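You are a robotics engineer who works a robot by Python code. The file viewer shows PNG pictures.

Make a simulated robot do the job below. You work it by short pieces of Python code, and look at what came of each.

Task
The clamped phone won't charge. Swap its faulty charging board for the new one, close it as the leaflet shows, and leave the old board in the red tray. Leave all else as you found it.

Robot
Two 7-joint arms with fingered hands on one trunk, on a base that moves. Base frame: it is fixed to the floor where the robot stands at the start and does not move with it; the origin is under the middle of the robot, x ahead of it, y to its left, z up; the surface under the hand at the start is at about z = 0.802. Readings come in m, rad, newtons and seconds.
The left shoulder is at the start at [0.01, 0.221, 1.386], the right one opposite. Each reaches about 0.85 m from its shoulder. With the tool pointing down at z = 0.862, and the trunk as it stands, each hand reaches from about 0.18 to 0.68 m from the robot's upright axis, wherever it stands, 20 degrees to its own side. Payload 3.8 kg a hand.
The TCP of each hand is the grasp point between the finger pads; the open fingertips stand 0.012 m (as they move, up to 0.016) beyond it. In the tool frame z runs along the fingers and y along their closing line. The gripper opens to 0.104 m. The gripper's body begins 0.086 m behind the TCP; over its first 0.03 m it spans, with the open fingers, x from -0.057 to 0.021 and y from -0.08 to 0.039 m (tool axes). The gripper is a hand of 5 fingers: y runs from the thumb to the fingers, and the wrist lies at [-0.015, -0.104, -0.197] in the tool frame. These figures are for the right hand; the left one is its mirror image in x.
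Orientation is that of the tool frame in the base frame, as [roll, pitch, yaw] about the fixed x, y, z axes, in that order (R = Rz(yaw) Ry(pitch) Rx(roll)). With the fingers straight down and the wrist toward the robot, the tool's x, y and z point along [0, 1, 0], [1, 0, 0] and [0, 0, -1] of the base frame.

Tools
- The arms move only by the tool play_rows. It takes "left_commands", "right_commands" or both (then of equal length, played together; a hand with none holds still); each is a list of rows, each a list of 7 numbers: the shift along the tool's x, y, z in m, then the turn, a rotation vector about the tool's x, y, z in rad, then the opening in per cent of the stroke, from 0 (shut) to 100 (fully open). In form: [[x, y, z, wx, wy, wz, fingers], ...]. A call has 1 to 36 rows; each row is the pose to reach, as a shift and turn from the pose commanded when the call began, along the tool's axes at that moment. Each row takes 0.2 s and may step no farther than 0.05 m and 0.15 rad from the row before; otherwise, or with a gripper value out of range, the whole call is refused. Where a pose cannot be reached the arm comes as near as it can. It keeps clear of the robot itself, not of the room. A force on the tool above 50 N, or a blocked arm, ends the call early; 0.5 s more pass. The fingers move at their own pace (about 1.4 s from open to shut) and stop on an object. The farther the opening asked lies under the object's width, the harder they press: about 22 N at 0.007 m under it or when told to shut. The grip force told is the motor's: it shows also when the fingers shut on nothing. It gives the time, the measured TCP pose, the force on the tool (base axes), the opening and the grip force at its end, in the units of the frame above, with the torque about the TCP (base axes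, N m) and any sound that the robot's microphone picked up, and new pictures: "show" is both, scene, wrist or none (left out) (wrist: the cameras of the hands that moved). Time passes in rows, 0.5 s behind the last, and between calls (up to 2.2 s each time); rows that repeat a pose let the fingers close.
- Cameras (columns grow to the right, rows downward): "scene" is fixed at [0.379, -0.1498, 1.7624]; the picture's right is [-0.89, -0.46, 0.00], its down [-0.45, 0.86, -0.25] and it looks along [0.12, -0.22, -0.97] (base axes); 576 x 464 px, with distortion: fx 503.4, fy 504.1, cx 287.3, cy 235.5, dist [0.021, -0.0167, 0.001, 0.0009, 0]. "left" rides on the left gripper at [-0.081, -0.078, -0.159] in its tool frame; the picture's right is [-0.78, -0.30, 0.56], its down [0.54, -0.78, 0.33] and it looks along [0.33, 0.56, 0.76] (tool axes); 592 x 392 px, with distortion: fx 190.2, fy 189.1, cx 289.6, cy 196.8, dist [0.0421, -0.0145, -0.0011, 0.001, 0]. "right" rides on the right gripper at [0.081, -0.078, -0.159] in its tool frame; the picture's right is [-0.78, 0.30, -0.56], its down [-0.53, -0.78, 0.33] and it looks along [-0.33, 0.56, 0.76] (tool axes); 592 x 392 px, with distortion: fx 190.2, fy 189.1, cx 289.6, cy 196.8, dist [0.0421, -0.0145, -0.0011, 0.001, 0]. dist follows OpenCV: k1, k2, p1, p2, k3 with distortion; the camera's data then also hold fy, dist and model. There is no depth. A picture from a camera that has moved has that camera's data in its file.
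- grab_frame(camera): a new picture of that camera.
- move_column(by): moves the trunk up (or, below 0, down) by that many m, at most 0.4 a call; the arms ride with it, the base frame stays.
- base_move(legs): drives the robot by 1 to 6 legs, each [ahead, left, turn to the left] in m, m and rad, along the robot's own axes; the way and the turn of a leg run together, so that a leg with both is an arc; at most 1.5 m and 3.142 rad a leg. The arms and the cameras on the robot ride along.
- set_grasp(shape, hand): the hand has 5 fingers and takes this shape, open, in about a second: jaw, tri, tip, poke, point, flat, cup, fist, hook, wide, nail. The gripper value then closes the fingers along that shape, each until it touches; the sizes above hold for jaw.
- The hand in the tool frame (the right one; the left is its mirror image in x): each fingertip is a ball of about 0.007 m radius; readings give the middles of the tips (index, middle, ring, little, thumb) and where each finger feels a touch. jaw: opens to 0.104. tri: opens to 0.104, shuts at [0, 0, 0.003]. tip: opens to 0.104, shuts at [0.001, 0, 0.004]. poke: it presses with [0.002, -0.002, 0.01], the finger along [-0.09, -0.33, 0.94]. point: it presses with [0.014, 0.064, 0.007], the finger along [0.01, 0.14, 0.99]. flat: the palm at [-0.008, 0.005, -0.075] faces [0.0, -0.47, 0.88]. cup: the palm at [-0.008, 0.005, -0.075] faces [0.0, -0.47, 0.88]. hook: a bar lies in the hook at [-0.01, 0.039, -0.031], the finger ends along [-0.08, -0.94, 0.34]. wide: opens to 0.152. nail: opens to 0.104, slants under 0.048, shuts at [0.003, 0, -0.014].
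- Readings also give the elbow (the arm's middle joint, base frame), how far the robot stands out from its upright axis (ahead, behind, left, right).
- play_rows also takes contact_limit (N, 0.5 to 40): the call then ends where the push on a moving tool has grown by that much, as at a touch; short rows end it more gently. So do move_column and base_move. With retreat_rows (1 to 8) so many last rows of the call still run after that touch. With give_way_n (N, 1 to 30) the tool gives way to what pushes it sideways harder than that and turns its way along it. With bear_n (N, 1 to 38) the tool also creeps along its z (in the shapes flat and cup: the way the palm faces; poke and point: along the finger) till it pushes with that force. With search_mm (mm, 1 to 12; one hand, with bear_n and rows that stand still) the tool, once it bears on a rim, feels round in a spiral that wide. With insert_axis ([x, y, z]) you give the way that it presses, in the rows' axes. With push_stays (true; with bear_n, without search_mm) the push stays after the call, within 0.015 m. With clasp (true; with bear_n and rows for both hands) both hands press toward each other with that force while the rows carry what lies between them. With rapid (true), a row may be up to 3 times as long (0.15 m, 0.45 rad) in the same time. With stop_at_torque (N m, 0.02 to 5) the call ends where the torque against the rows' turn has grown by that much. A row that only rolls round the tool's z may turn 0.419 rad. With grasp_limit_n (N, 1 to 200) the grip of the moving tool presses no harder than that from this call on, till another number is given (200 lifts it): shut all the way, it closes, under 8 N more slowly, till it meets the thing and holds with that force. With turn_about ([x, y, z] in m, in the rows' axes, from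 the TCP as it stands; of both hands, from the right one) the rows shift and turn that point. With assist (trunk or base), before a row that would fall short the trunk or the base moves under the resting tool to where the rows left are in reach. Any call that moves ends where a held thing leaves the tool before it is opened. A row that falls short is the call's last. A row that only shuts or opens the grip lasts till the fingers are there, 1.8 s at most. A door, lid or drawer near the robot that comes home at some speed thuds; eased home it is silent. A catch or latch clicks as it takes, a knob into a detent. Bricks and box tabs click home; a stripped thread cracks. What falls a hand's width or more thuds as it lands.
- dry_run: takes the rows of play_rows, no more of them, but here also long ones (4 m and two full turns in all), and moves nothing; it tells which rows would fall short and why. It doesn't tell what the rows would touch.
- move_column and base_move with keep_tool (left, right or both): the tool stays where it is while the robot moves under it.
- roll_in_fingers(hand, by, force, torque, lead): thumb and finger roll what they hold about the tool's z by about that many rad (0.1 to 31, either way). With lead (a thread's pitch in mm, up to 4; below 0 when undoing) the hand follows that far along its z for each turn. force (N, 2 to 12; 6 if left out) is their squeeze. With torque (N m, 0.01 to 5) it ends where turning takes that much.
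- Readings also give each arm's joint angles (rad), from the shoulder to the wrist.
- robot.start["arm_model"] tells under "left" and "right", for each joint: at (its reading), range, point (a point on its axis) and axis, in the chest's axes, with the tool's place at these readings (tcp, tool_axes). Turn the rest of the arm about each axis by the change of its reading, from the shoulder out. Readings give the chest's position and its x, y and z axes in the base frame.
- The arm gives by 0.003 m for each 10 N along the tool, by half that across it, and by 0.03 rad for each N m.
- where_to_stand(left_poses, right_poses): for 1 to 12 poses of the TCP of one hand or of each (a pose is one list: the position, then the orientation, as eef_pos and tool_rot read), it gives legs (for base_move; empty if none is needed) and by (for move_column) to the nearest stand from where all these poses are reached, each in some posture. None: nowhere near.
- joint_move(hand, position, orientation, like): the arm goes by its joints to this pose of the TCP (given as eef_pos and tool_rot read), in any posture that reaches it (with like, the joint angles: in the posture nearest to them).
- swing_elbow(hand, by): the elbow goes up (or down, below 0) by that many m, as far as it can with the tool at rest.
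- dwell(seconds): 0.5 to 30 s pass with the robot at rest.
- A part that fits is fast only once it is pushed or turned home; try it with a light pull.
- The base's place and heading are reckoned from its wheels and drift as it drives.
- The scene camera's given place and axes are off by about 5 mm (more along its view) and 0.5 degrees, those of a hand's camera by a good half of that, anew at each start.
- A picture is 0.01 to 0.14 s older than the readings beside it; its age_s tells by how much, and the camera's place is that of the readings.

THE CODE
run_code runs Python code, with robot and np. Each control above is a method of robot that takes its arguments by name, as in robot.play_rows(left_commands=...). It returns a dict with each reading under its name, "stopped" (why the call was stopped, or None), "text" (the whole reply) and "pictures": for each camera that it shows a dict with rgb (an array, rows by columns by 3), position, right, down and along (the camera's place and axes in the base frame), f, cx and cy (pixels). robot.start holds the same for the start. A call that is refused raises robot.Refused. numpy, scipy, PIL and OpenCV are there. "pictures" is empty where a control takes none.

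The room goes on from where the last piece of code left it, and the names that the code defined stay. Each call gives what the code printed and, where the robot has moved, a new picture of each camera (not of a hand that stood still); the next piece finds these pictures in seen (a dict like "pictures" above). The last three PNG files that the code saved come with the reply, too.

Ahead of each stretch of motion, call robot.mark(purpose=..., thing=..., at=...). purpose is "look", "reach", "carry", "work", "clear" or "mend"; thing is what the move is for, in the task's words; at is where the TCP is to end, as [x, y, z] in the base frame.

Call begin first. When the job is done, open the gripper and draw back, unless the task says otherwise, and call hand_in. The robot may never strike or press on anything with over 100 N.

Request:
begin()

```text
The code runs in /workdir/runs/start0.
clock: 0.0
left_eef_pos: [0.5649, -0.084, 1.0502]
left_tool_rot: [-3.141, 0.0, 1.569]
left_wrist_force: [-1.0, 0.4, -0.1]
left_moment: [0.02, 0.01, -0.02]
left_grip_width: 0.1035
left_gripper_force: 0.1
left_shape: jaw
left_fingertips: [[-0.0065, 0.0575, 0.0031], [0.011, 0.0592, 0.0035], [0.0269, 0.0597, -0.0001], [0.0431, 0.0565, -0.0189], [-0.0006, -0.0587, 0.0019]]
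left_joint angles: [1.072, 0.026, -1.269, 1.147, 0.433, -1.285, 1.11]
left_elbow: [0.2725, 0.1987, 1.2539]
right_eef_pos: [0.3529, -0.4856, 0.9765]
right_tool_rot: [-3.14, 0.001, 1.571]
right_wrist_force: [0.5, 0.5, 0.1]
right_moment: [0.01, 0.01, 0.04]
right_grip_width: 0.1038
right_gripper_force: 0.1
right_shape: jaw
right_fingertips: [[0.0059, 0.0583, 0.0027], [-0.0109, 0.0587, 0.0047], [-0.0279, 0.0596, 0.0003], [-0.0424, 0.0565, -0.0192], [0.0002, -0.0587, 0.0016]]
right_joint angles: [-0.293, 0.41, 0.613, 1.834, 0.784, -1.196, -0.45]
right_elbow: [-0.0424, -0.3519, 1.1268]
trunk travel left (down, up): [-0.456, 0.0]
robot x, y, heading: [0.002, 0.0007, -0.001]
stands out: [0.641, 0.324, 0.294, 0.55]
chest position: [-0.0298, -0.0013, 1.3853]
chest axes: [[1.0, 0.0, -0.0002], [0.0, 1.0, 0.0001], [0.0002, -0.0001, 1.0]]
at 0 s; pictures: scene, right, left
```

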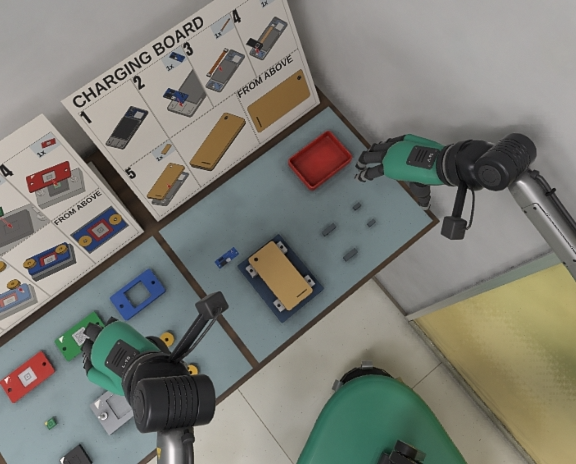

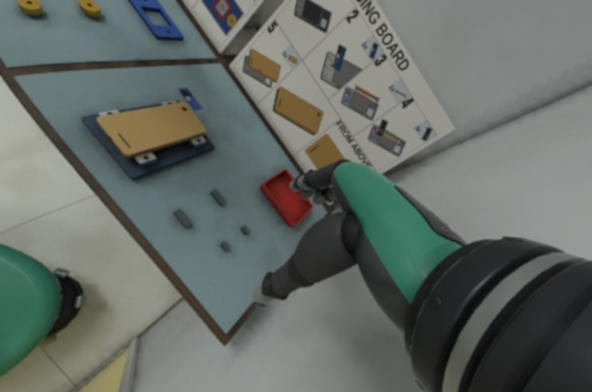

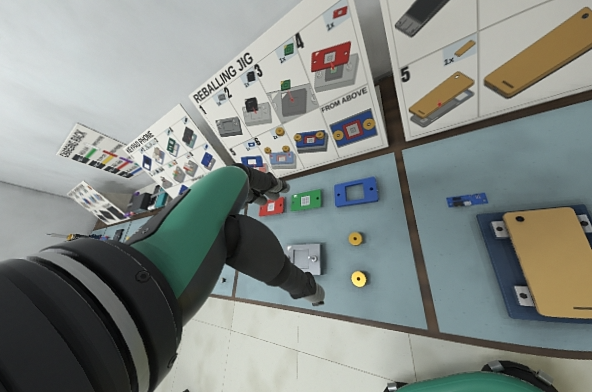

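```python
from PIL import Image
import cv2, json
print(robot.start.keys())
P=robot.start['pictures']
for k,v in P.items():
    print(k,{a:b for a,b in v.items() if a!='rgb'})
print(json.dumps(robot.start['arm_model']))
def crop(pic,box,s,name):
    im=Image.fromarray(np.asarray(pic['rgb']).astype(np.uint8)).crop(box)
    im=im.resize((int(im.width*s),int(im.height*s)),Image.BICUBIC); im.save(name); return im
crop(P['scene'],(50,0,330,230),5,'a.png')
crop(P['scene'],(190,110,400,340),5,'b.png')
crop(P['right'],(220,0,460,180),5,'c.png')
```

```text
dict_keys(['stopped', 'text', 'clock', 'left_eef_pos', 'left_tool_rot', 'left_wrist_force', 'left_moment', 'left_grip_width', 'left_gripper_force', 'left_shape', 'left_fingertips', 'left_joint angles', 'left_elbow', 'right_eef_pos', 'right_tool_rot', 'right_wrist_force', 'right_moment', 'right_grip_width', 'right_gripper_force', 'right_shape', 'right_fingertips', 'right_joint angles', 'right_elbow', 'trunk travel left (down, up)', 'robot x, y, heading', 'stands out', 'chest position', 'chest axes', 'pictures', 'arm_model'])
scene {'position': array([ 0.379 , -0.1498,  1.7624]), 'right': array([-0.8869, -0.462 ,  0.    ]), 'down': array([-0.4474,  0.8588, -0.2496]), 'along': array([ 0.1153, -0.2214, -0.9683]), 'f': 503.4, 'cx': 287.3, 'cy': 235.5, 'fy': 504.1, 'dist': array([ 0.021 , -0.0167,  0.001 ,  0.0009,  0.    ]), 'model': 'radial', 'age_s': 0.106}
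right {'position': array([ 0.2753, -0.4064,  1.1367]), 'right': array([ 0.2986, -0.7763,  0.5551]), 'down': array([-0.7773, -0.5353, -0.3306]), 'along': array([ 0.5538, -0.3328, -0.7632]), 'f': 190.2, 'cx': 289.6, 'cy': 196.8, 'fy': 189.1, 'dist': array([ 0.0421, -0.0145, -0.0011,  0.001 ,  0.    ]), 'model': 'radial', 'age_s': 0.047}
left {'position': array([ 0.4867, -0.1653,  1.2096]), 'right': array([-0.2972, -0.7756, -0.5569]), 'down': array([-0.7769,  0.5356, -0.3312]), 'along': array([ 0.5551,  0.3342, -0.7616]), 'f': 190.2, 'cx': 289.6, 'cy': 196.8, 'fy': 189.1, 'dist': array([ 0.0421, -0.0145, -0.0011,  0.001 ,  0.    ]), 'model': 'radial', 'age_s': 0.052}
{"left": {"at": [1.07163, 0.02566, -1.26868, 1.14738, 0.43214, -1.28474, 1.11038], "range": [[-1.15192, 2.96706], [-0.40143, 2.56563], [-2.56563, 2.56563], [0.03491, 2.51327], [-2.86234, 2.86234], [-2.00713, 2.00713], [-3.00197, 3.00197]], "point": [[0.0398, 0.1522, 0.0002], [0.0398, 0.2213, 0.0002], [0.1167, 0.2235, -0.0417], [0.301, 0.2005, -0.1321], [0.3762, 0.1226, -0.1448], [0.49, -0.0691, -0.1379], [0.5231, -0.0691, -0.1818]], "axis": [[0.0, -1.0, 0.0001], [0.4785, 0.0001, 0.8781], [-0.8778, -0.0256, 0.4784], [-0.4502, -0.2975, -0.8419], [-0.5101, 0.8595, -0.031], [-0.7157, -0.4442, -0.5389], [-0.6016, 0.0001, 0.7988]], "slides": [false, false, false, false, false, false, false], "tcp": [0.5943, -0.0841, -0.3351], "tool_axes": [[0.0001, 1.0, 0.0], [1.0, -0.0001, -0.0003], [-0.0003, 0.0, -1.0]]}, "right": {"at": [-0.29356, 0.41068, 0.61174, 1.83434, 0.78313, -1.1959, -0.4496], "range": [[-1.15192, 2.96706], [-0.40143, 2.56563], [-2.56563, 2.56563], [0.03491, 2.51327], [-2.86234, 2.86234], [-2.00713, 2.00713], [-3.00197, 3.00197]], "point": [[0.0398, -0.1519, 0.0003], [0.0398, -0.2209, 0.0003], [0.0166, -0.2559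, -0.0766], [-0.0125, -0.3531, -0.2565], [0.0798, -0.411, -0.2595], [0.2783, -0.5012, -0.2122], [0.3114, -0.5012, -0.2561]], "axis": [[0.0, -1.0, 0.0001], [-0.9573, 0.0, 0.2893], [-0.2652, -0.3993, -0.8776], [-0.4552, -0.7506, 0.479], [0.8897, -0.4044, 0.2119], [-0.347, -0.9006, -0.2616], [0.6018, 0.0001, -0.7986]], "slides": [false, false, false, false, false, false, false], "tcp": [0.3827, -0.4862, -0.4095], "tool_axes": [[-0.0001, 1.0, 0.0], [1.0, 0.0001, 0.0], [0.0, 0.0, -1.0]]}}
at 0 s; pictures: a.png, b.png, c.png
```

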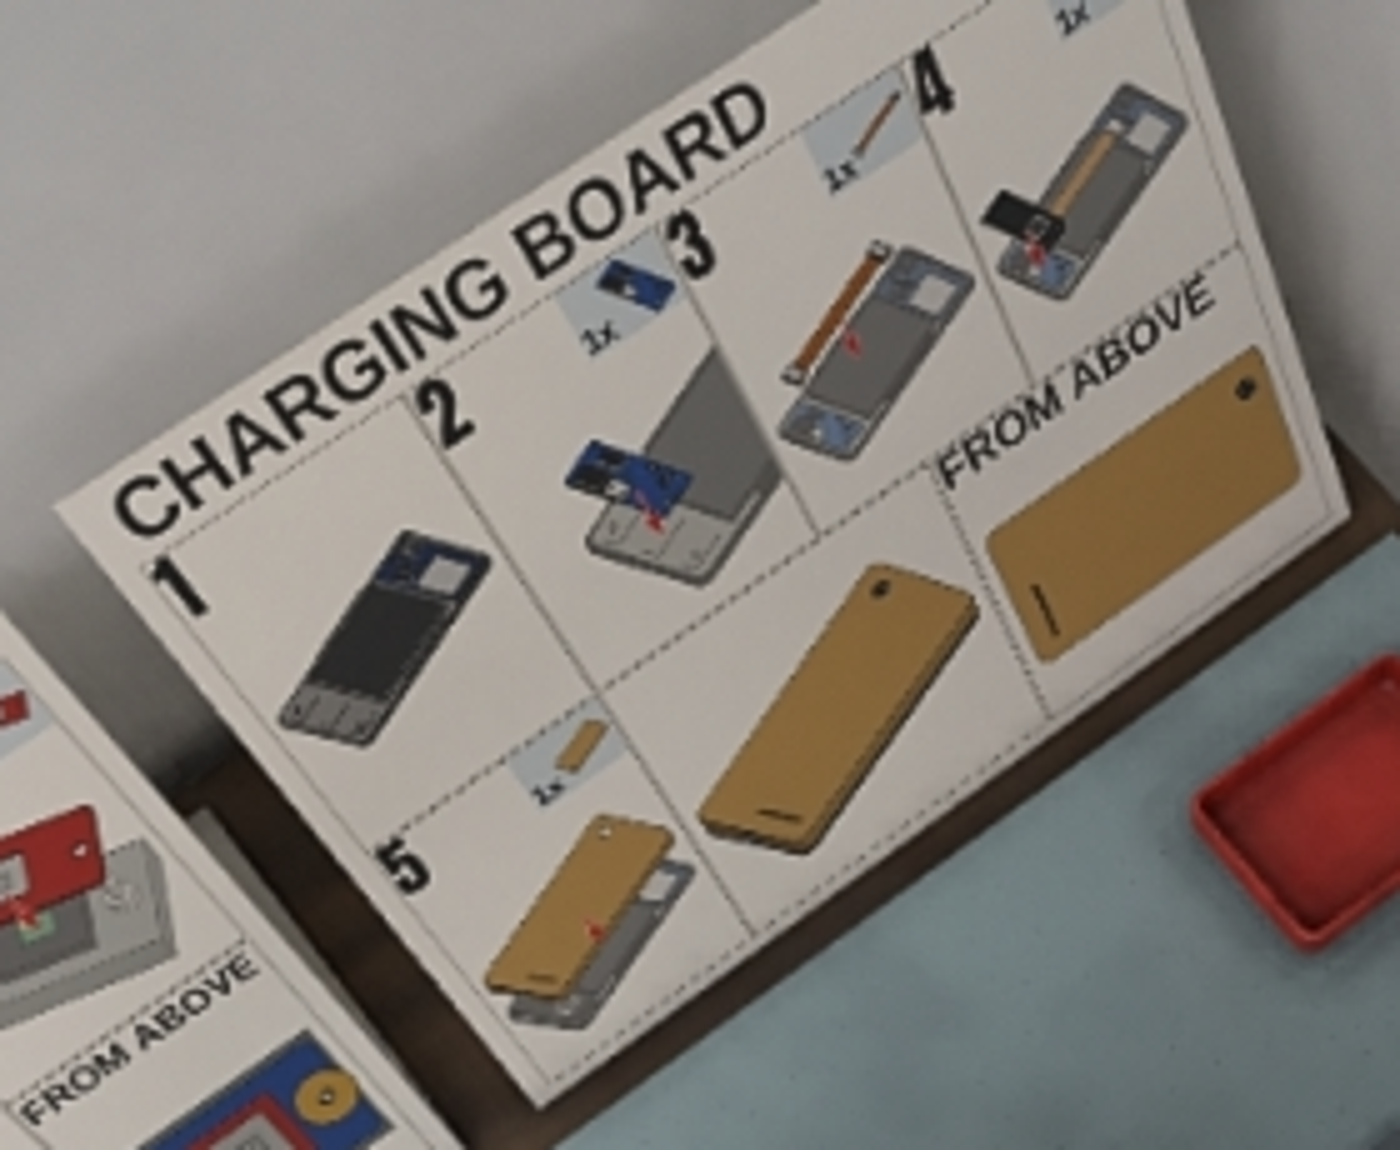

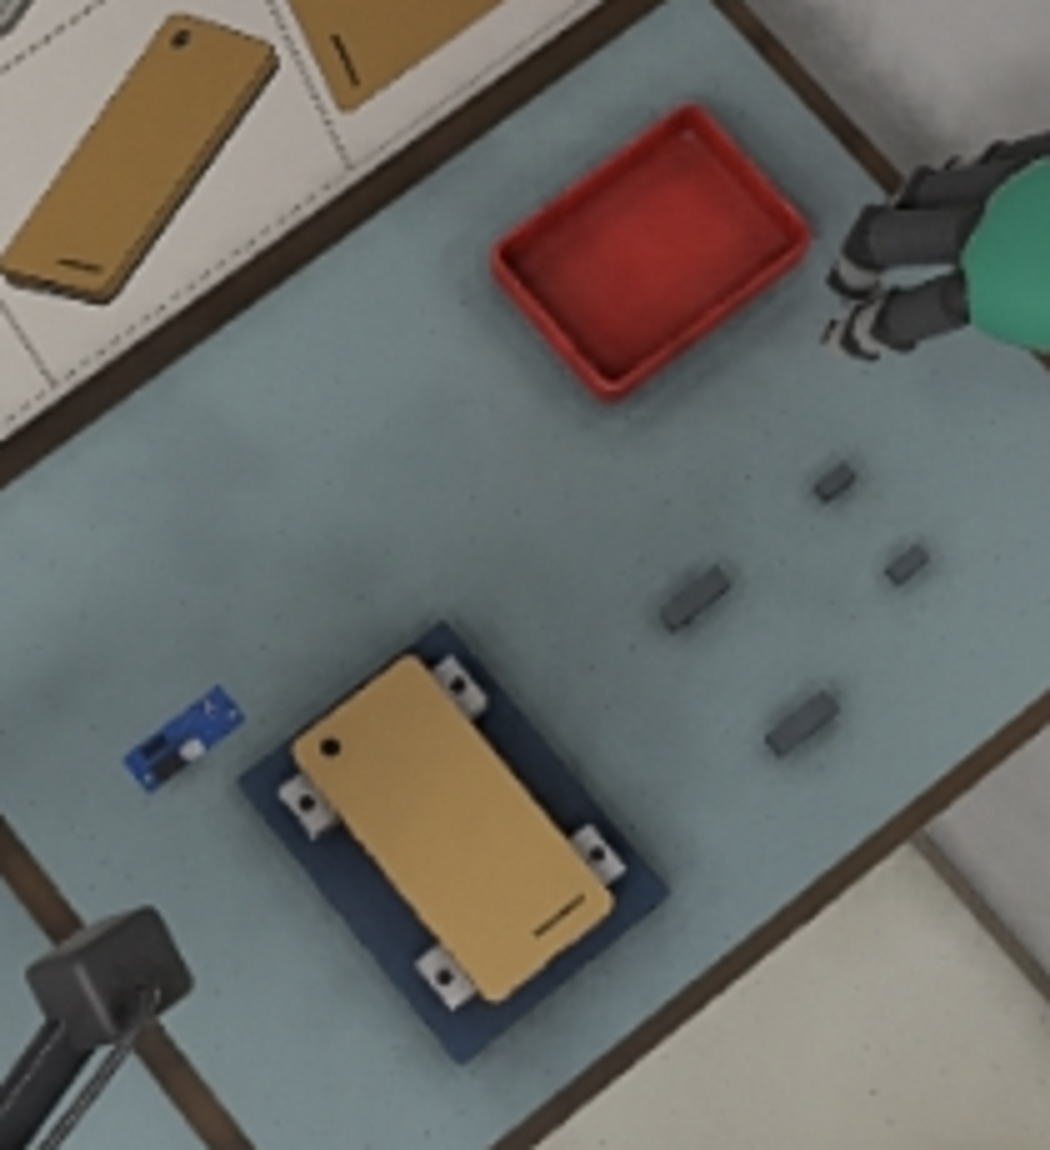

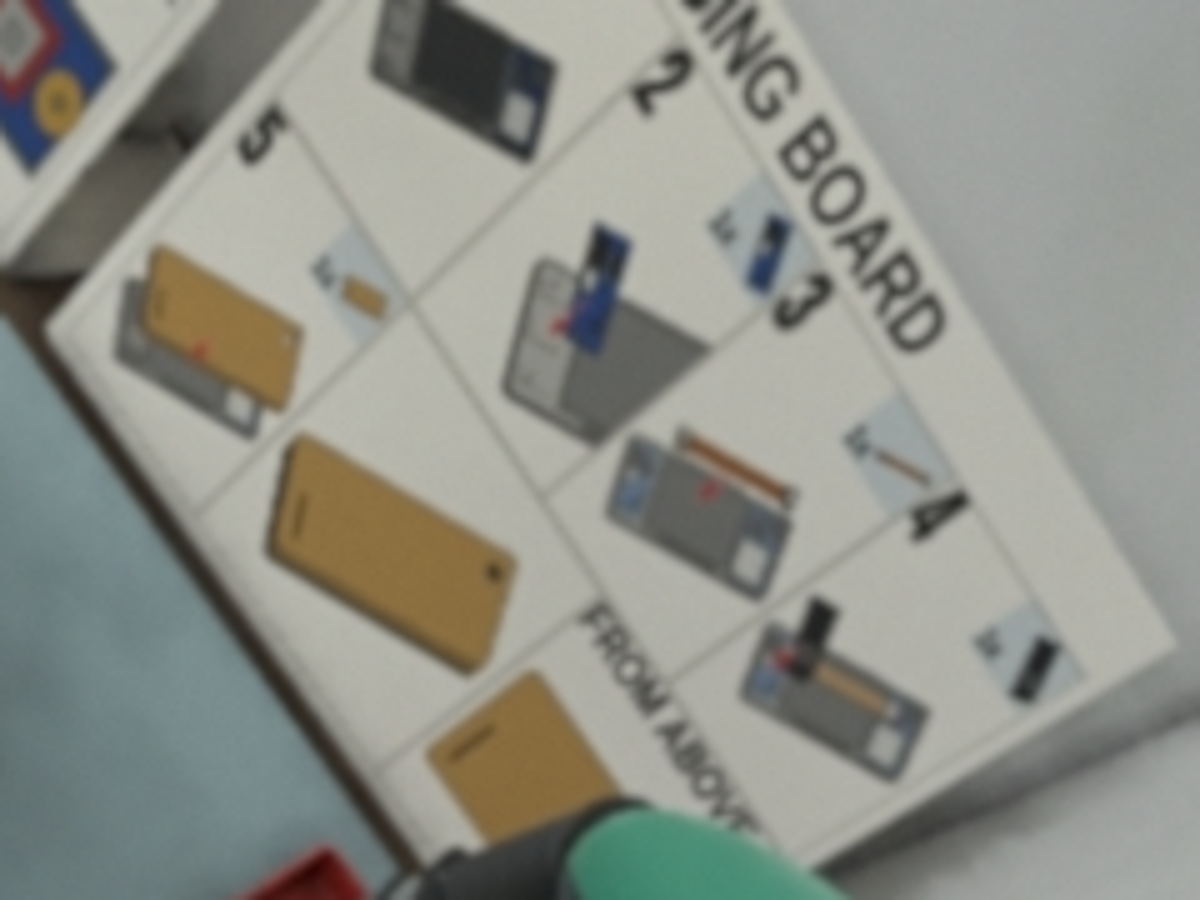

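```python
from scipy.spatial.transform import Rotation as Rot
def camR(p): return np.array([p['right'],p['down'],p['along']],float)
def K(p): return np.array([[p['f'],0,p['cx']],[0,p.get('fy',p['f']),p['cy']],[0,0,1.]])
def proj(p,X):
    X=np.atleast_2d(np.asarray(X,float)); c=(X-p['position'])@camR(p).T
    x=c[:,0]/c[:,2]; y=c[:,1]/c[:,2]; k1,k2,p1,p2,k3=p['dist']; r2=x*x+y*y
    d=1+k1*r2+k2*r2*r2+k3*r2**3
    xd=x*d+2*p1*x*y+p2*(r2+2*x*x); yd=y*d+p1*(r2+2*y*y)+2*p2*x*y
    return np.stack([p['f']*xd+p['cx'],p.get('fy',p['f'])*yd+p['cy']],1)
def ray(p,uv):
    uv=np.atleast_2d(np.asarray(uv,float))
    n=cv2.undistortPointsIter(uv.reshape(-1,1,2),K(p),np.array(p['dist'],float),None,None,(3,100,1e-9)).reshape(-1,2)
    d=np.c_[n,np.ones(len(n))]@camR(p); return d/np.linalg.norm(d,axis=1)[:,None]
def onz(p,uv,z):
    d=ray(p,uv); t=(z-p['position'][2])/d[:,2]; return p['position']+d*t[:,None]
def tri(obs):
    A=np.zeros((3,3)); b=np.zeros(3)
    for p,uv in obs:
        d=ray(p,uv)[0]; M=np.eye(3)-np.outer(d,d); A+=M; b+=M@p['position']
    X=np.linalg.solve(A,b)
    return X,[np.round(proj(p,X)[0]-np.array(uv),2) for p,uv in obs]
def avg(cam,n=8):
    fr=[]
    for i in range(n):
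        r=robot.grab_frame(camera=cam); p=r['pictures'][cam] if 'pictures' in r else r
        fr.append(np.asarray(p['rgb']).astype(float))
    p=dict(p); p['rgb']=np.mean(fr,0); return p
def plane(p,o,u,v,w,h,res):
    a=(np.arange(int(w/res))+.5)*res-w/2; b=(np.arange(int(h/res))+.5)*res-h/2
    A,B=np.meshgrid(a,b); X=np.asarray(o)+A[...,None]*np.asarray(u)+B[...,None]*np.asarray(v)
    uv=proj(p,X.reshape(-1,3)).reshape(A.shape+(2,)).astype(np.float32)
    return cv2.remap(np.asarray(p['rgb']).astype(np.float32),uv[...,0],uv[...,1],cv2.INTER_CUBIC).clip(0,255).astype(np.uint8)
S0=avg('scene'); R0=avg('right'); L0=avg('left')
print(S0['rgb'].shape)
crop(S0,(200,220,340,335),8,'a.png')
crop(R0,(70,70,320,270),5,'b.png')
crop(L0,(380,0,592,340),4,'c.png')
```

```text
(464, 576, 3)
at 0 s; pictures: a.png, b.png, c.png
```

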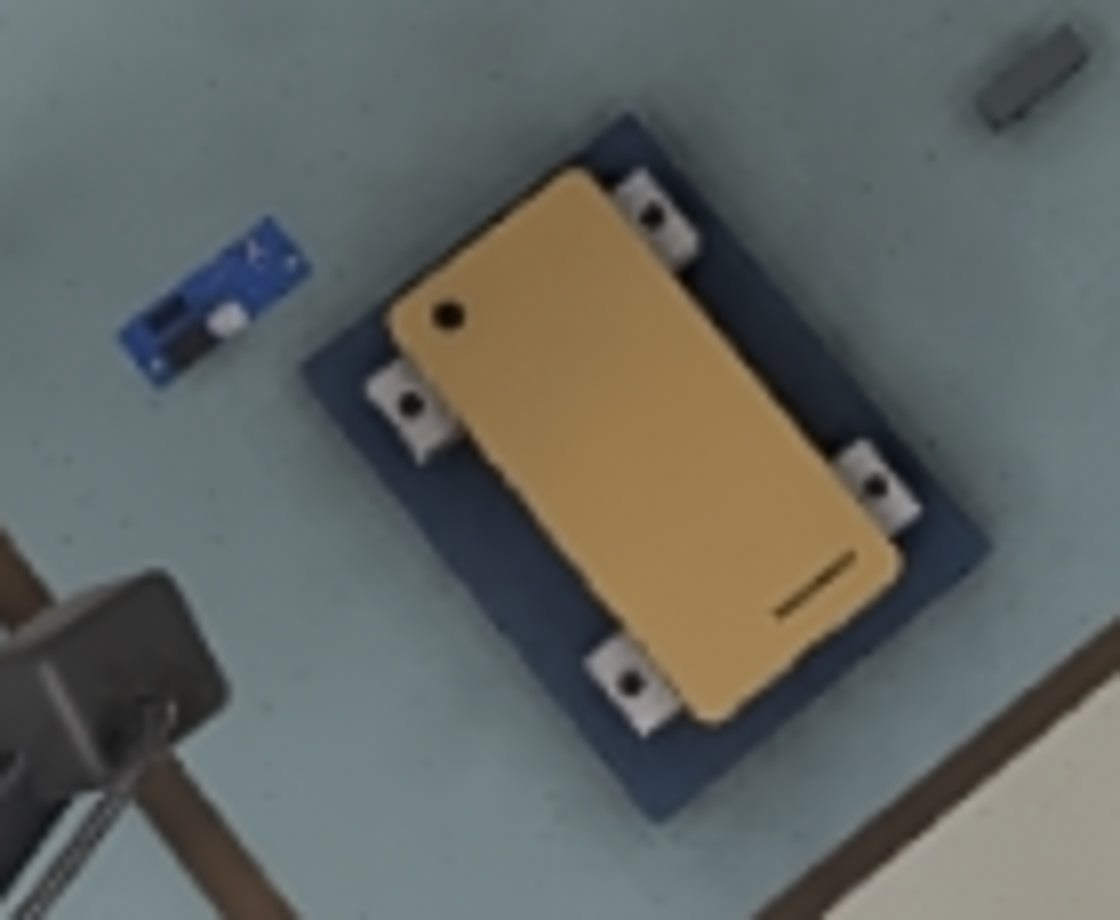

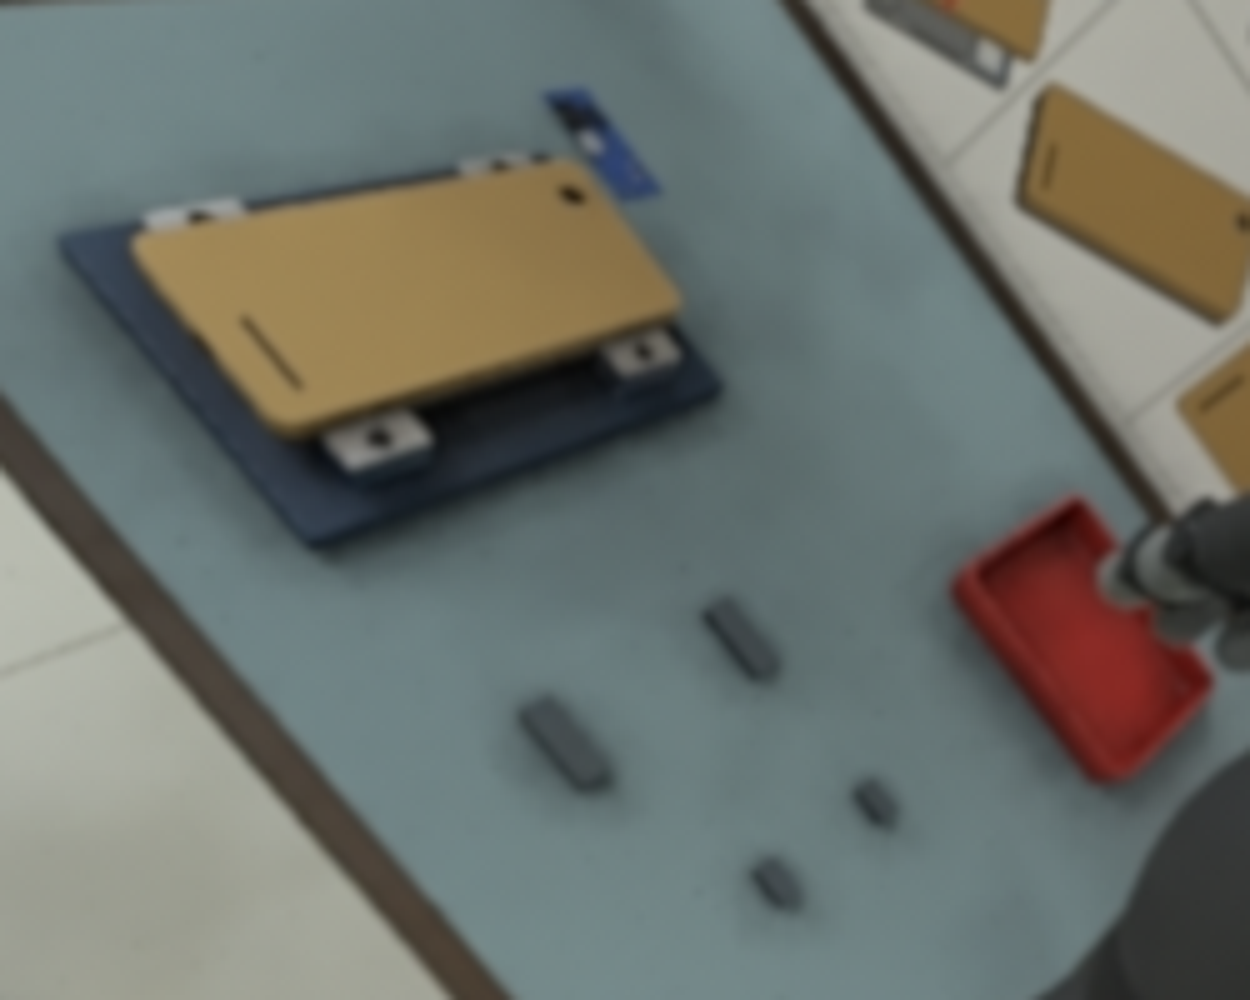

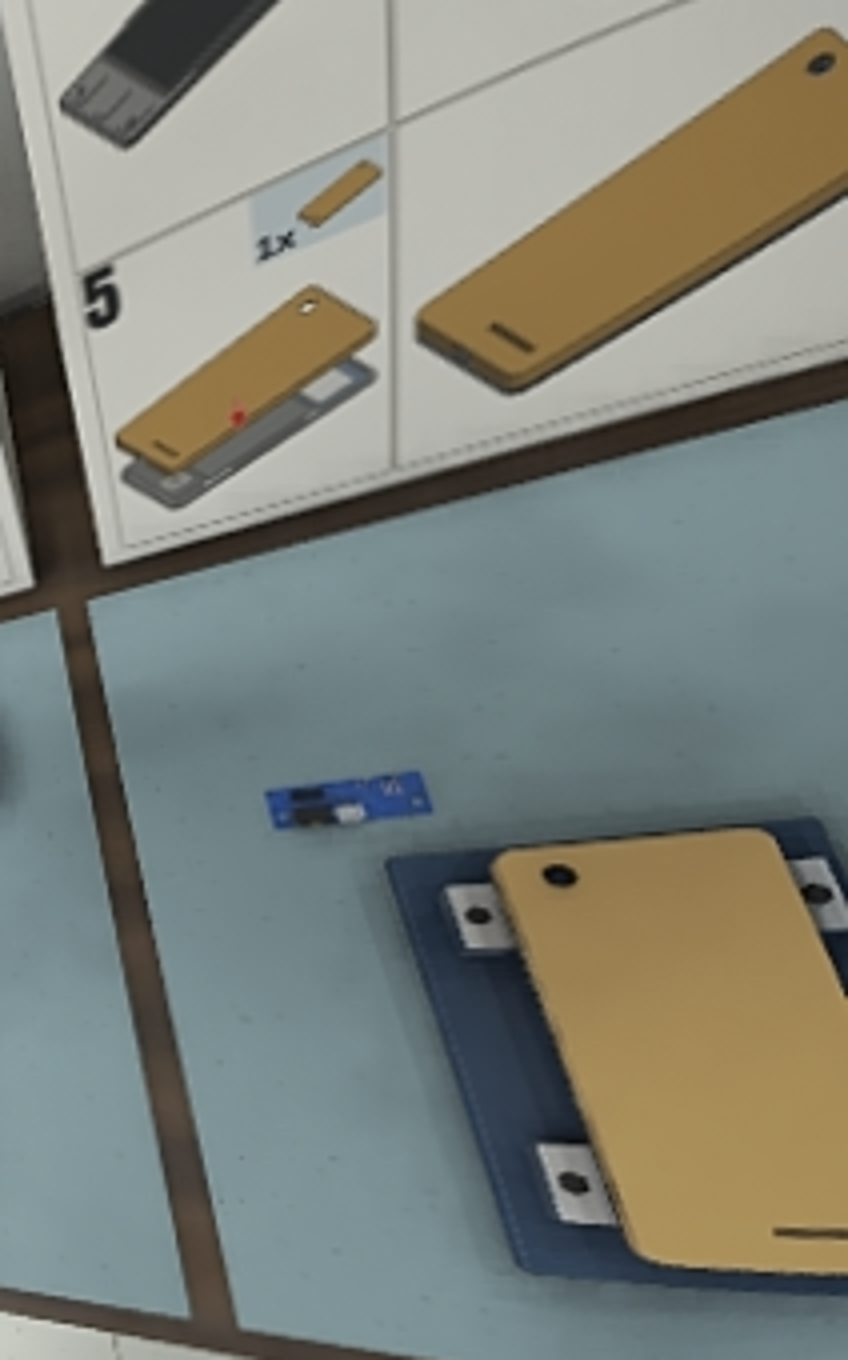

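```python
def px(box,s,xy): return (box[0]+(xy[0]+.5)/s-.5, box[1]+(xy[1]+.5)/s-.5)
s=lambda *xy:(S0,px((200,220),8,xy)); r_=lambda *xy:(R0,px((70,70),5,xy)); l=lambda *xy:(L0,px((380,0),4,xy))
np.set_printoptions(precision=4,suppress=True,linewidth=160)
pts={'lens':[s(448,315),r_(571,194),l(560,876)],
'UL':[s(410,404),l(478,915)],'UR':[s(652,216),r_(643,352),l(817,893)],'LR':[s(876,486),r_(379,438)],'LL':[s(631,684),l(573,1183)],
'pUL':[s(303,370),l(388,858)],'pUR':[s(630,113),l(815,817),r_(722,385)],'pLR':[s(992,546),r_(312,543)],'pLL':[s(658,824),l(522,1268),r_(60,238)],
'bUL':[s(118,338),l(265,790),r_(585,88)],'bUR':[s(268,215),l(421,771),r_(662,190)],'bLR':[s(314,267),l(433,812)],'bLL':[s(160,388),l(275,828),r_(545,93)],
'slotL':[s(775,616),r_(243,317),l(775,1232)],'slotR':[s(855,553),r_(301,388)]}
for k,o in pts.items(): print(k,*tri(o))
ims=[plane(p,[0.42,-0.36,0.802],[0,-1,0],[-1,0,0],0.5,0.42,0.0004) for p in (S0,R0,L0)]
for n,i in zip('abc',ims): Image.fromarray(i).save(n+'.png')
```

```text
lens [ 0.5191 -0.2954  0.8381] [array([ 1.31, -0.47]), array([-0.47, -0.39]), array([-2.36, -0.74])]
UL [ 0.5157 -0.2686  0.8525] [array([0.31, 0.38]), array([-0.17, -0.71])]
UR [ 0.4886 -0.3406  0.8287] [array([ 1.49, -0.47]), array([-0.51, -0.53]), array([-2.8 , -0.91])]
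LR [ 0.4142 -0.3062  0.8233] [array([0.06, 0.08]), array([ 0.16, -0.02])]
LL [ 0.4425 -0.237   0.8457] [array([ 0.01, -0.3 ]), array([-0.23,  0.37])]
pUL [ 0.544  -0.2663  0.8375] [array([0.33, 0.24]), array([-0.28, -0.51])]
pUR [ 0.5074 -0.3641  0.8128] [array([ 1.36, -0.48]), array([-2.47, -0.59]), array([-0.39, -0.46])]
pLR [ 0.3835 -0.3089  0.8058] [array([0.13, 0.19]), array([ 0.38, -0.09])]
pLL [ 0.4231 -0.2157  0.811 ] [array([ 0.86, -0.65]), array([-1.85, -0.43]), array([-0.44, -0.31])]
bUL [ 0.5932 -0.2595  0.8052] [array([ 1.1 , -1.05]), array([-1.71, -0.04]), array([-0.58, -0.25])]
bUR [ 0.5743 -0.3025  0.8058] [array([ 1.66, -0.56]), array([-2.48, -0.68]), array([-0.45, -0.31])]
bLR [ 0.5553 -0.2911  0.823 ] [array([0.8 , 0.52]), array([-0.84, -1.1 ])]
bLL [ 0.5779 -0.2529  0.8053] [array([ 1.05, -0.75]), array([-1.51, -0.51]), array([-0.74, -0.19])]
slotL [ 0.4189 -0.2678  0.8373] [array([ 1.28, -0.23]), array([-0.31, -0.62]), array([-2.38, -1.15])]
slotR [ 0.411  -0.2883  0.8334] [array([0.08, 0.11]), array([ 0.24, -0.03])]
at 0 s; pictures: a.png, b.png, c.png
```

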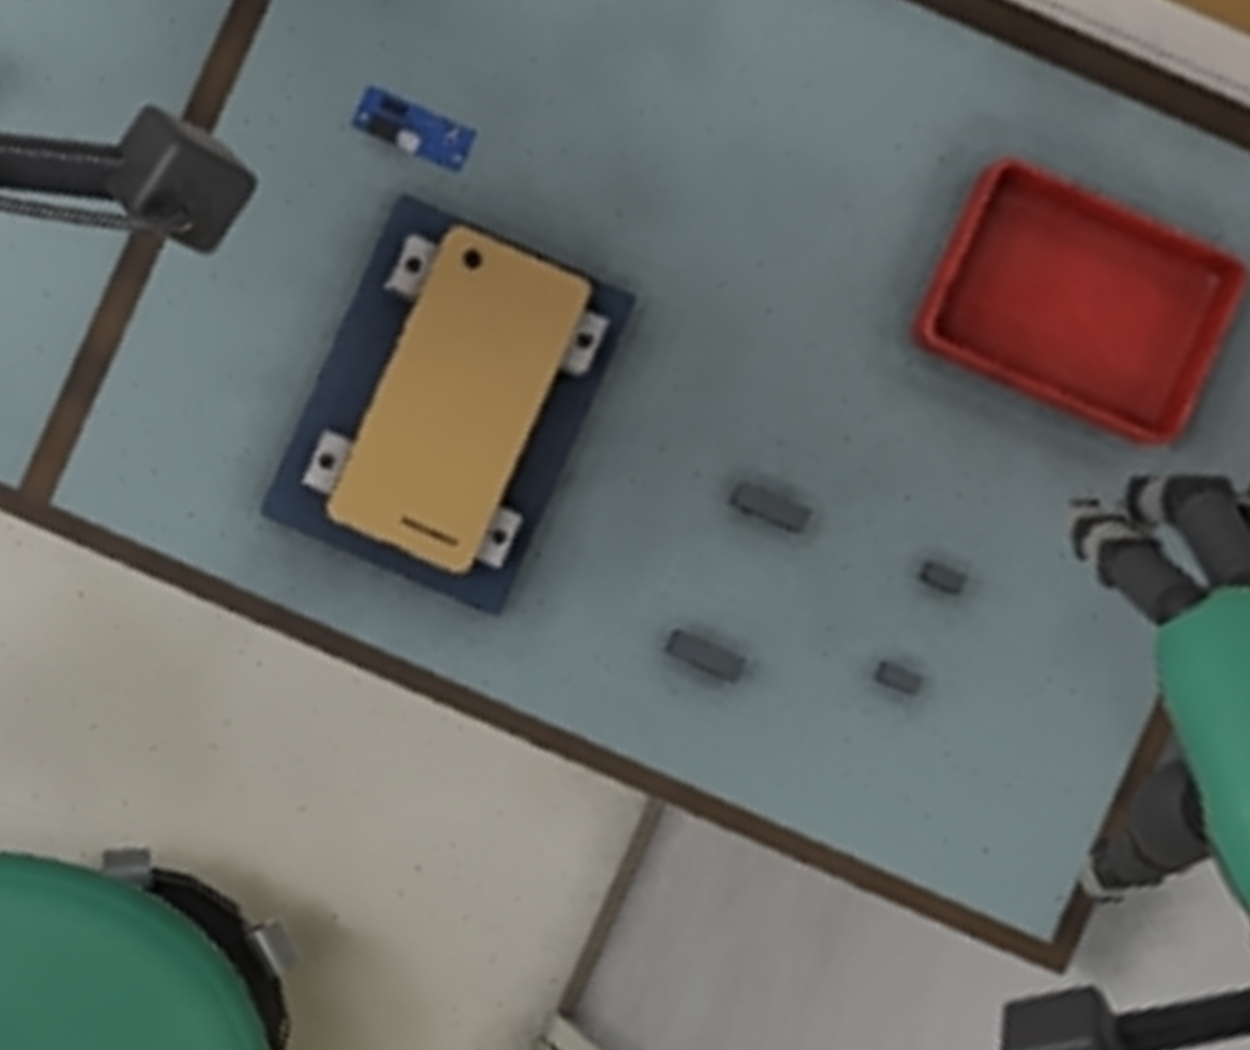

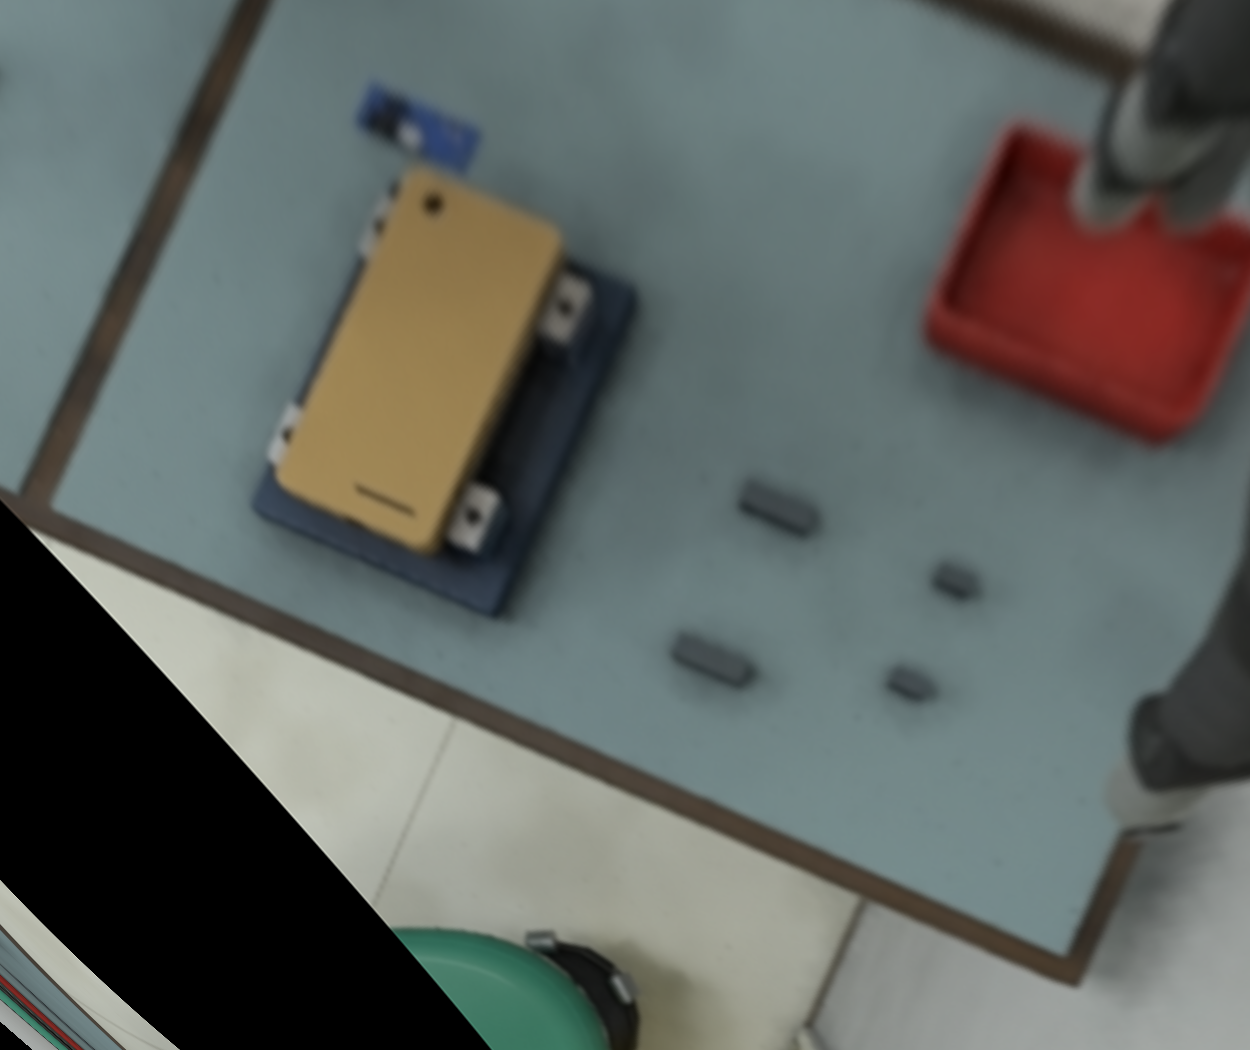

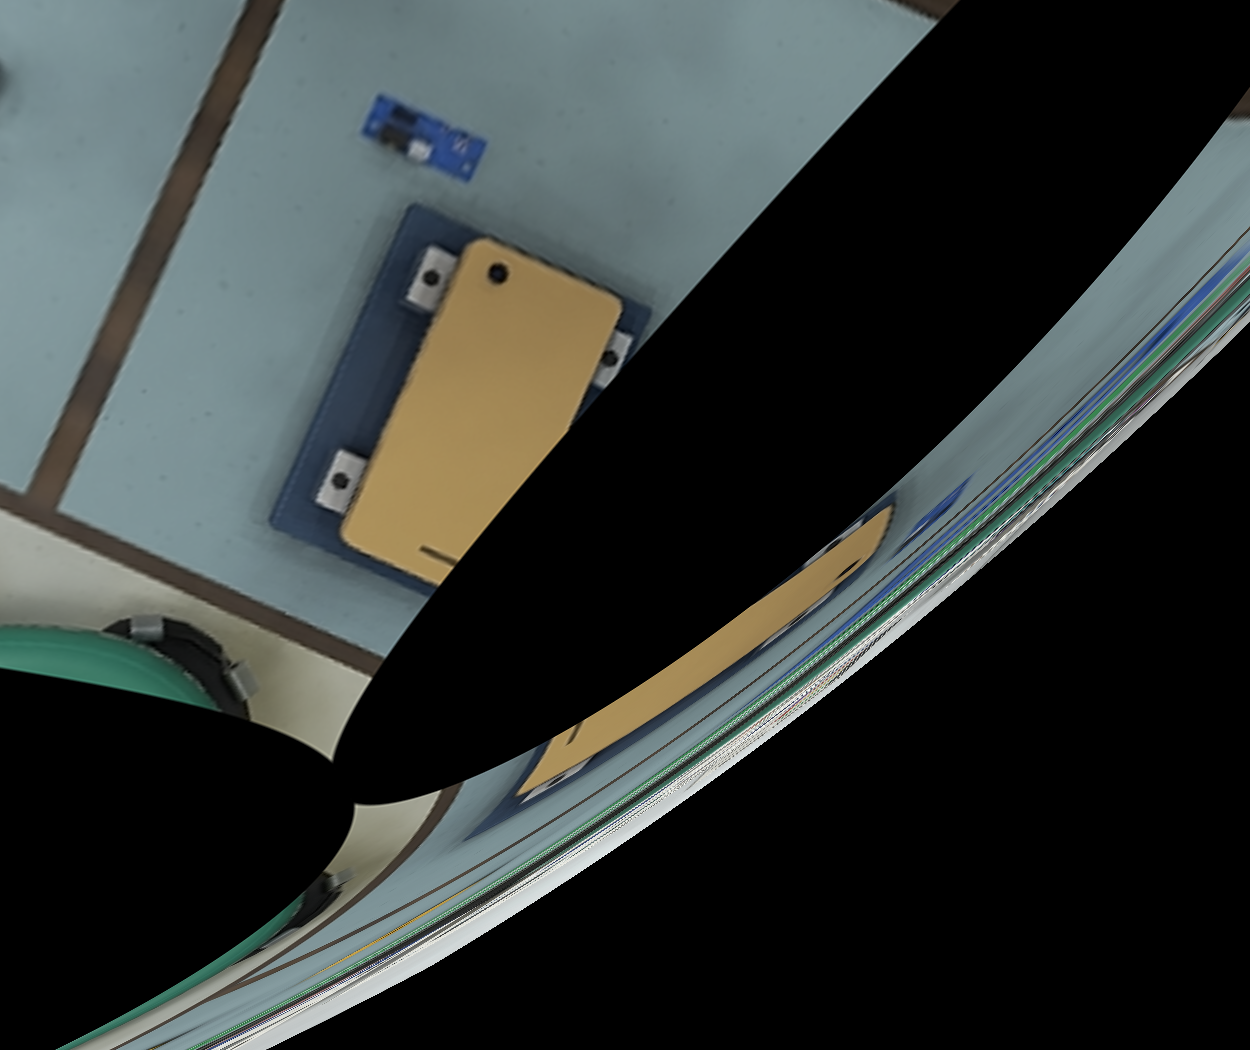

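```python
print(onz(S0,[(372,278),(440,352),(520,438)],0.0))
# mat corner + edges
def rect2w(x,y,o=(0.42,-0.36),w=.5,h=.42,res=.0004): return np.array([o[0]-((y+.5)*res-h/2), o[1]-((x+.5)*res-w/2)])
a=rect2w(52,506); b=rect2w(1052,940); print(a,b,np.degrees(np.arctan2(*(a-b)[::-1])))
th=np.radians(-23.4); U=np.array([np.cos(th),np.sin(th),0]); V=np.array([-np.sin(th),np.cos(th),0]); C=np.array([0.468,-0.289,0])
def uvz(X): X=np.atleast_2d(X)-C; return np.c_[X@U,X@V,X[:,2]]
print(uvz(onz(S0,[(372,278),(440,352),(520,438)],0.0)))
print(uvz([[0,0,0],[0.01,-0.221,1.386],[0.01,0.221,1.386],robot.start['right_eef_pos'],robot.start['right_elbow'],robot.start['left_eef_pos']]))
# leaflet corners
s2=lambda *xy:(S0,px((50,0),5,xy)); r2=lambda *xy:(R0,px((220,0),5,xy))
for k,o in {'BL':[s2(540,1108),r2(48,335),l(105,565)],'mid':[s2(603,688),r2(412,302),l(392,126)],'lens':[s2(880,590),r2(494,571),l(820,63)],'n4':[s2(935,85),r2(938,515)],'n2':[s2(443,412),r2(662,85)]}.items():
    X,e=tri(o); print(k,X,uvz(X),e)
crop(S0,(0,0,576,464),2,'a.png')
```

```text
[[ 0.2518 -0.5537  0.    ]
 [-0.0601 -0.4305  0.    ]
 [-0.3964 -0.3001  0.    ]]
[ 0.4274 -0.131 ] [ 0.2538 -0.531 ] 66.53915648506558
[[-0.0932 -0.3288  0.    ]
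 [-0.4285 -0.3396  0.    ]
 [-0.7889 -0.3535  0.    ]]
[[-0.5443  0.0794  0.    ]
 [-0.4473 -0.1195  1.386 ]
 [-0.6229  0.2862  1.386 ]
 [-0.0276 -0.2261  0.9765]
 [-0.4434 -0.2604  1.1268]
 [ 0.0075  0.2266  1.0502]]
BL [ 0.7329 -0.2795  0.8043] [[0.2394 0.114  0.8043]] [array([ 1.4 , -1.15]), array([-0.56, -0.09]), array([-1.63, -0.04])]
mid [ 0.749  -0.4064  0.927 ] [[0.3045 0.0039 0.927 ]] [array([ 0.87, -0.18]), array([-0.82,  0.32]), array([-0.8 , -1.58])]
lens [ 0.6887 -0.4998  0.8986] [[ 0.2863 -0.1058  0.8986]] [array([ 1.8 , -0.81]), array([-1.04, -0.27]), array([-1.9 , -1.19])]
n4 [ 0.7181 -0.619   1.0295] [[ 0.3606 -0.2036  1.0295]] [array([ 1.09, -1.36]), array([-1.24, -0.66])]
n2 [ 0.8025 -0.437   1.0275] [[ 0.3658 -0.003   1.0275]] [array([ 0.48, -1.3 ]), array([-0.99, -0.46])]
at 0 s; pictures: a.png
```

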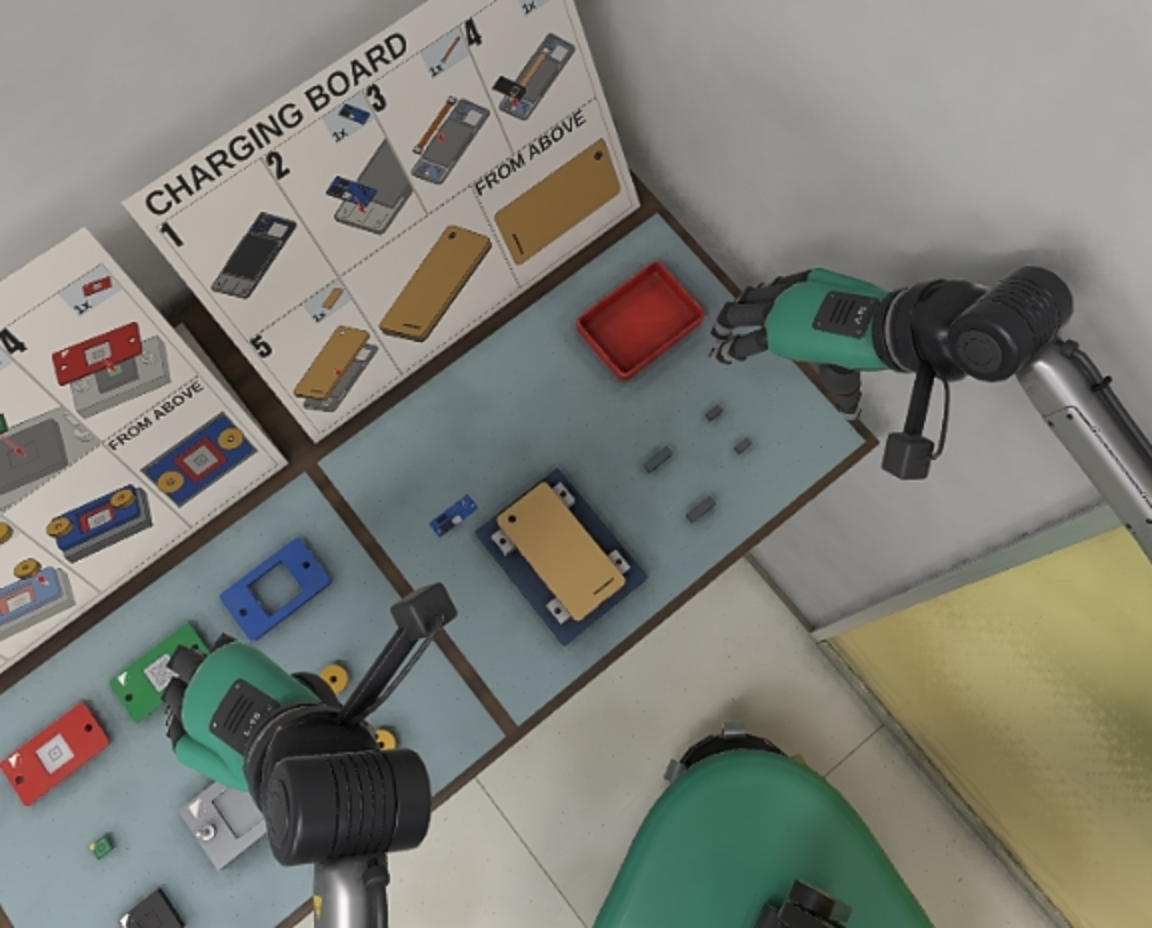

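```python
def W(u,v,z): return C+u*U+v*V+np.array([0,0,z])
def Rdown(ang):
    # tool y along horizontal direction 'ang' (base frame), z down
    y=np.array([np.cos(ang),np.sin(ang),0]); z=np.array([0,0,-1.]); return np.c_[np.cross(y,z),y,z]
def rpy(R): return Rot.from_matrix(R).as_euler('xyz')
def pose(p,R): return [float(x) for x in list(p)+list(rpy(R))]
RL=Rdown(th-np.pi/2); RR=Rdown(th)
Lp=[pose(W(0,0,.825),RL),pose(W(-.019,-.135,.81),RL),pose(W(-.019,-.135,.87),RL),pose(W(0,0.2,.9),RL),pose(W(0.04,0,.825),RL),pose(W(-0.05,0,.825),RL)]
Rp=[pose(W(-.05,0,.825),RR),pose(W(.1,.056,.805),RR),pose(W(.139,-.2,.81),RR),pose(W(-.05,0,.9),RR),pose(W(0.05,-.1,.805),RR),pose(W(-.1,-.2,.95),RR)]
r=robot.where_to_stand(left_poses=Lp,right_poses=Rp); print(r['text'])
r=robot.where_to_stand(right_poses=Rp); print(r['text'])
print(onz(S0,[(368,364),(333,384)],0.15), onz(S0,[(368,376)],0.25))
AM=robot.start['arm_model']
def fk(hand,q):
    m=AM[hand]; T=np.eye(4); pts=[]; axs=[]
    for i in range(7):
        p=np.array(m['point'][i]); a=np.array(m['axis'][i]); a/=np.linalg.norm(a)
        pts.append(T[:3,:3]@p+T[:3,3]); axs.append(T[:3,:3]@a)
        Ri=Rot.from_rotvec(a*(q[i]-m['at'][i])).as_matrix(); Ti=np.eye(4); Ti[:3,:3]=Ri; Ti[:3,3]=p-Ri@p; T=T@Ti
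    return T[:3,:3]@np.array(m['tcp'])+T[:3,3], T[:3,:3]@np.array(m['tool_axes']).T, np.array(pts)
for e in (0.035,0.3,0.6,0.9,1.147):
    q=np.array(AM['left']['at']); q[3]=e; _,_,pp=fk('left',q); print(e,np.linalg.norm(pp[5]-pp[1]))
print(robot.start['text'])
```

```text
legs: [[0.075, 0.0, 0.0], [0.0, 0.0, -0.524]]
by: -0.4
legs: [[0.075, 0.0, 0.0]]
by: -0.1
[[ 0.16   -0.2701  0.15  ]
 [ 0.2299 -0.1667  0.15  ]] [[ 0.1594 -0.2323  0.25  ]]
0.035 0.6209398175046218
0.3 0.621915370438225
0.6 0.6099131516645355
0.9 0.5842630485903904
1.147 0.5533026462101137
clock: 0.0
left_eef_pos: [0.5649, -0.084, 1.0502]
left_tool_rot: [-3.141, 0.0, 1.569]
left_wrist_force: [-1.0, 0.4, -0.1]
left_moment: [0.02, 0.01, -0.02]
left_grip_width: 0.1035
left_gripper_force: 0.1
left_shape: jaw
left_fingertips: [[-0.0065, 0.0575, 0.0031], [0.011, 0.0592, 0.0035], [0.0269, 0.0597, -0.0001], [0.0431, 0.0565, -0.0189], [-0.0006, -0.0587, 0.0019]]
left_joint angles: [1.072, 0.026, -1.269, 1.147, 0.433, -1.285, 1.11]
left_elbow: [0.2725, 0.1987, 1.2539]
right_eef_pos: [0.3529, -0.4856, 0.9765]
right_tool_rot: [-3.14, 0.001, 1.571]
right_wrist_force: [0.5, 0.5, 0.1]
right_moment: [0.01, 0.01, 0.04]
right_grip_width: 0.1038
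right_gripper_force: 0.1
right_shape: jaw
right_fingertips: [[0.0059, 0.0583, 0.0027], [-0.0109, 0.0587, 0.0047], [-0.0279, 0.0596, 0.0003], [-0.0424, 0.0565, -0.0192], [0.0002, -0.0587, 0.0016]]
right_joint angles: [-0.293, 0.41, 0.613, 1.834, 0.784, -1.196, -0.45]
right_elbow: [-0.0424, -0.3519, 1.1268]
trunk travel left (down, up): [-0.456, 0.0]
robot x, y, heading: [0.002, 0.0007, -0.001]
stands out: [0.641, 0.324, 0.294, 0.55]
chest position: [-0.0298, -0.0013, 1.3853]
chest axes: [[1.0, 0.0, -0.0002], [0.0, 1.0, 0.0001], [0.0002, -0.0001, 1.0]]
at 0 s; pictures: scene
```

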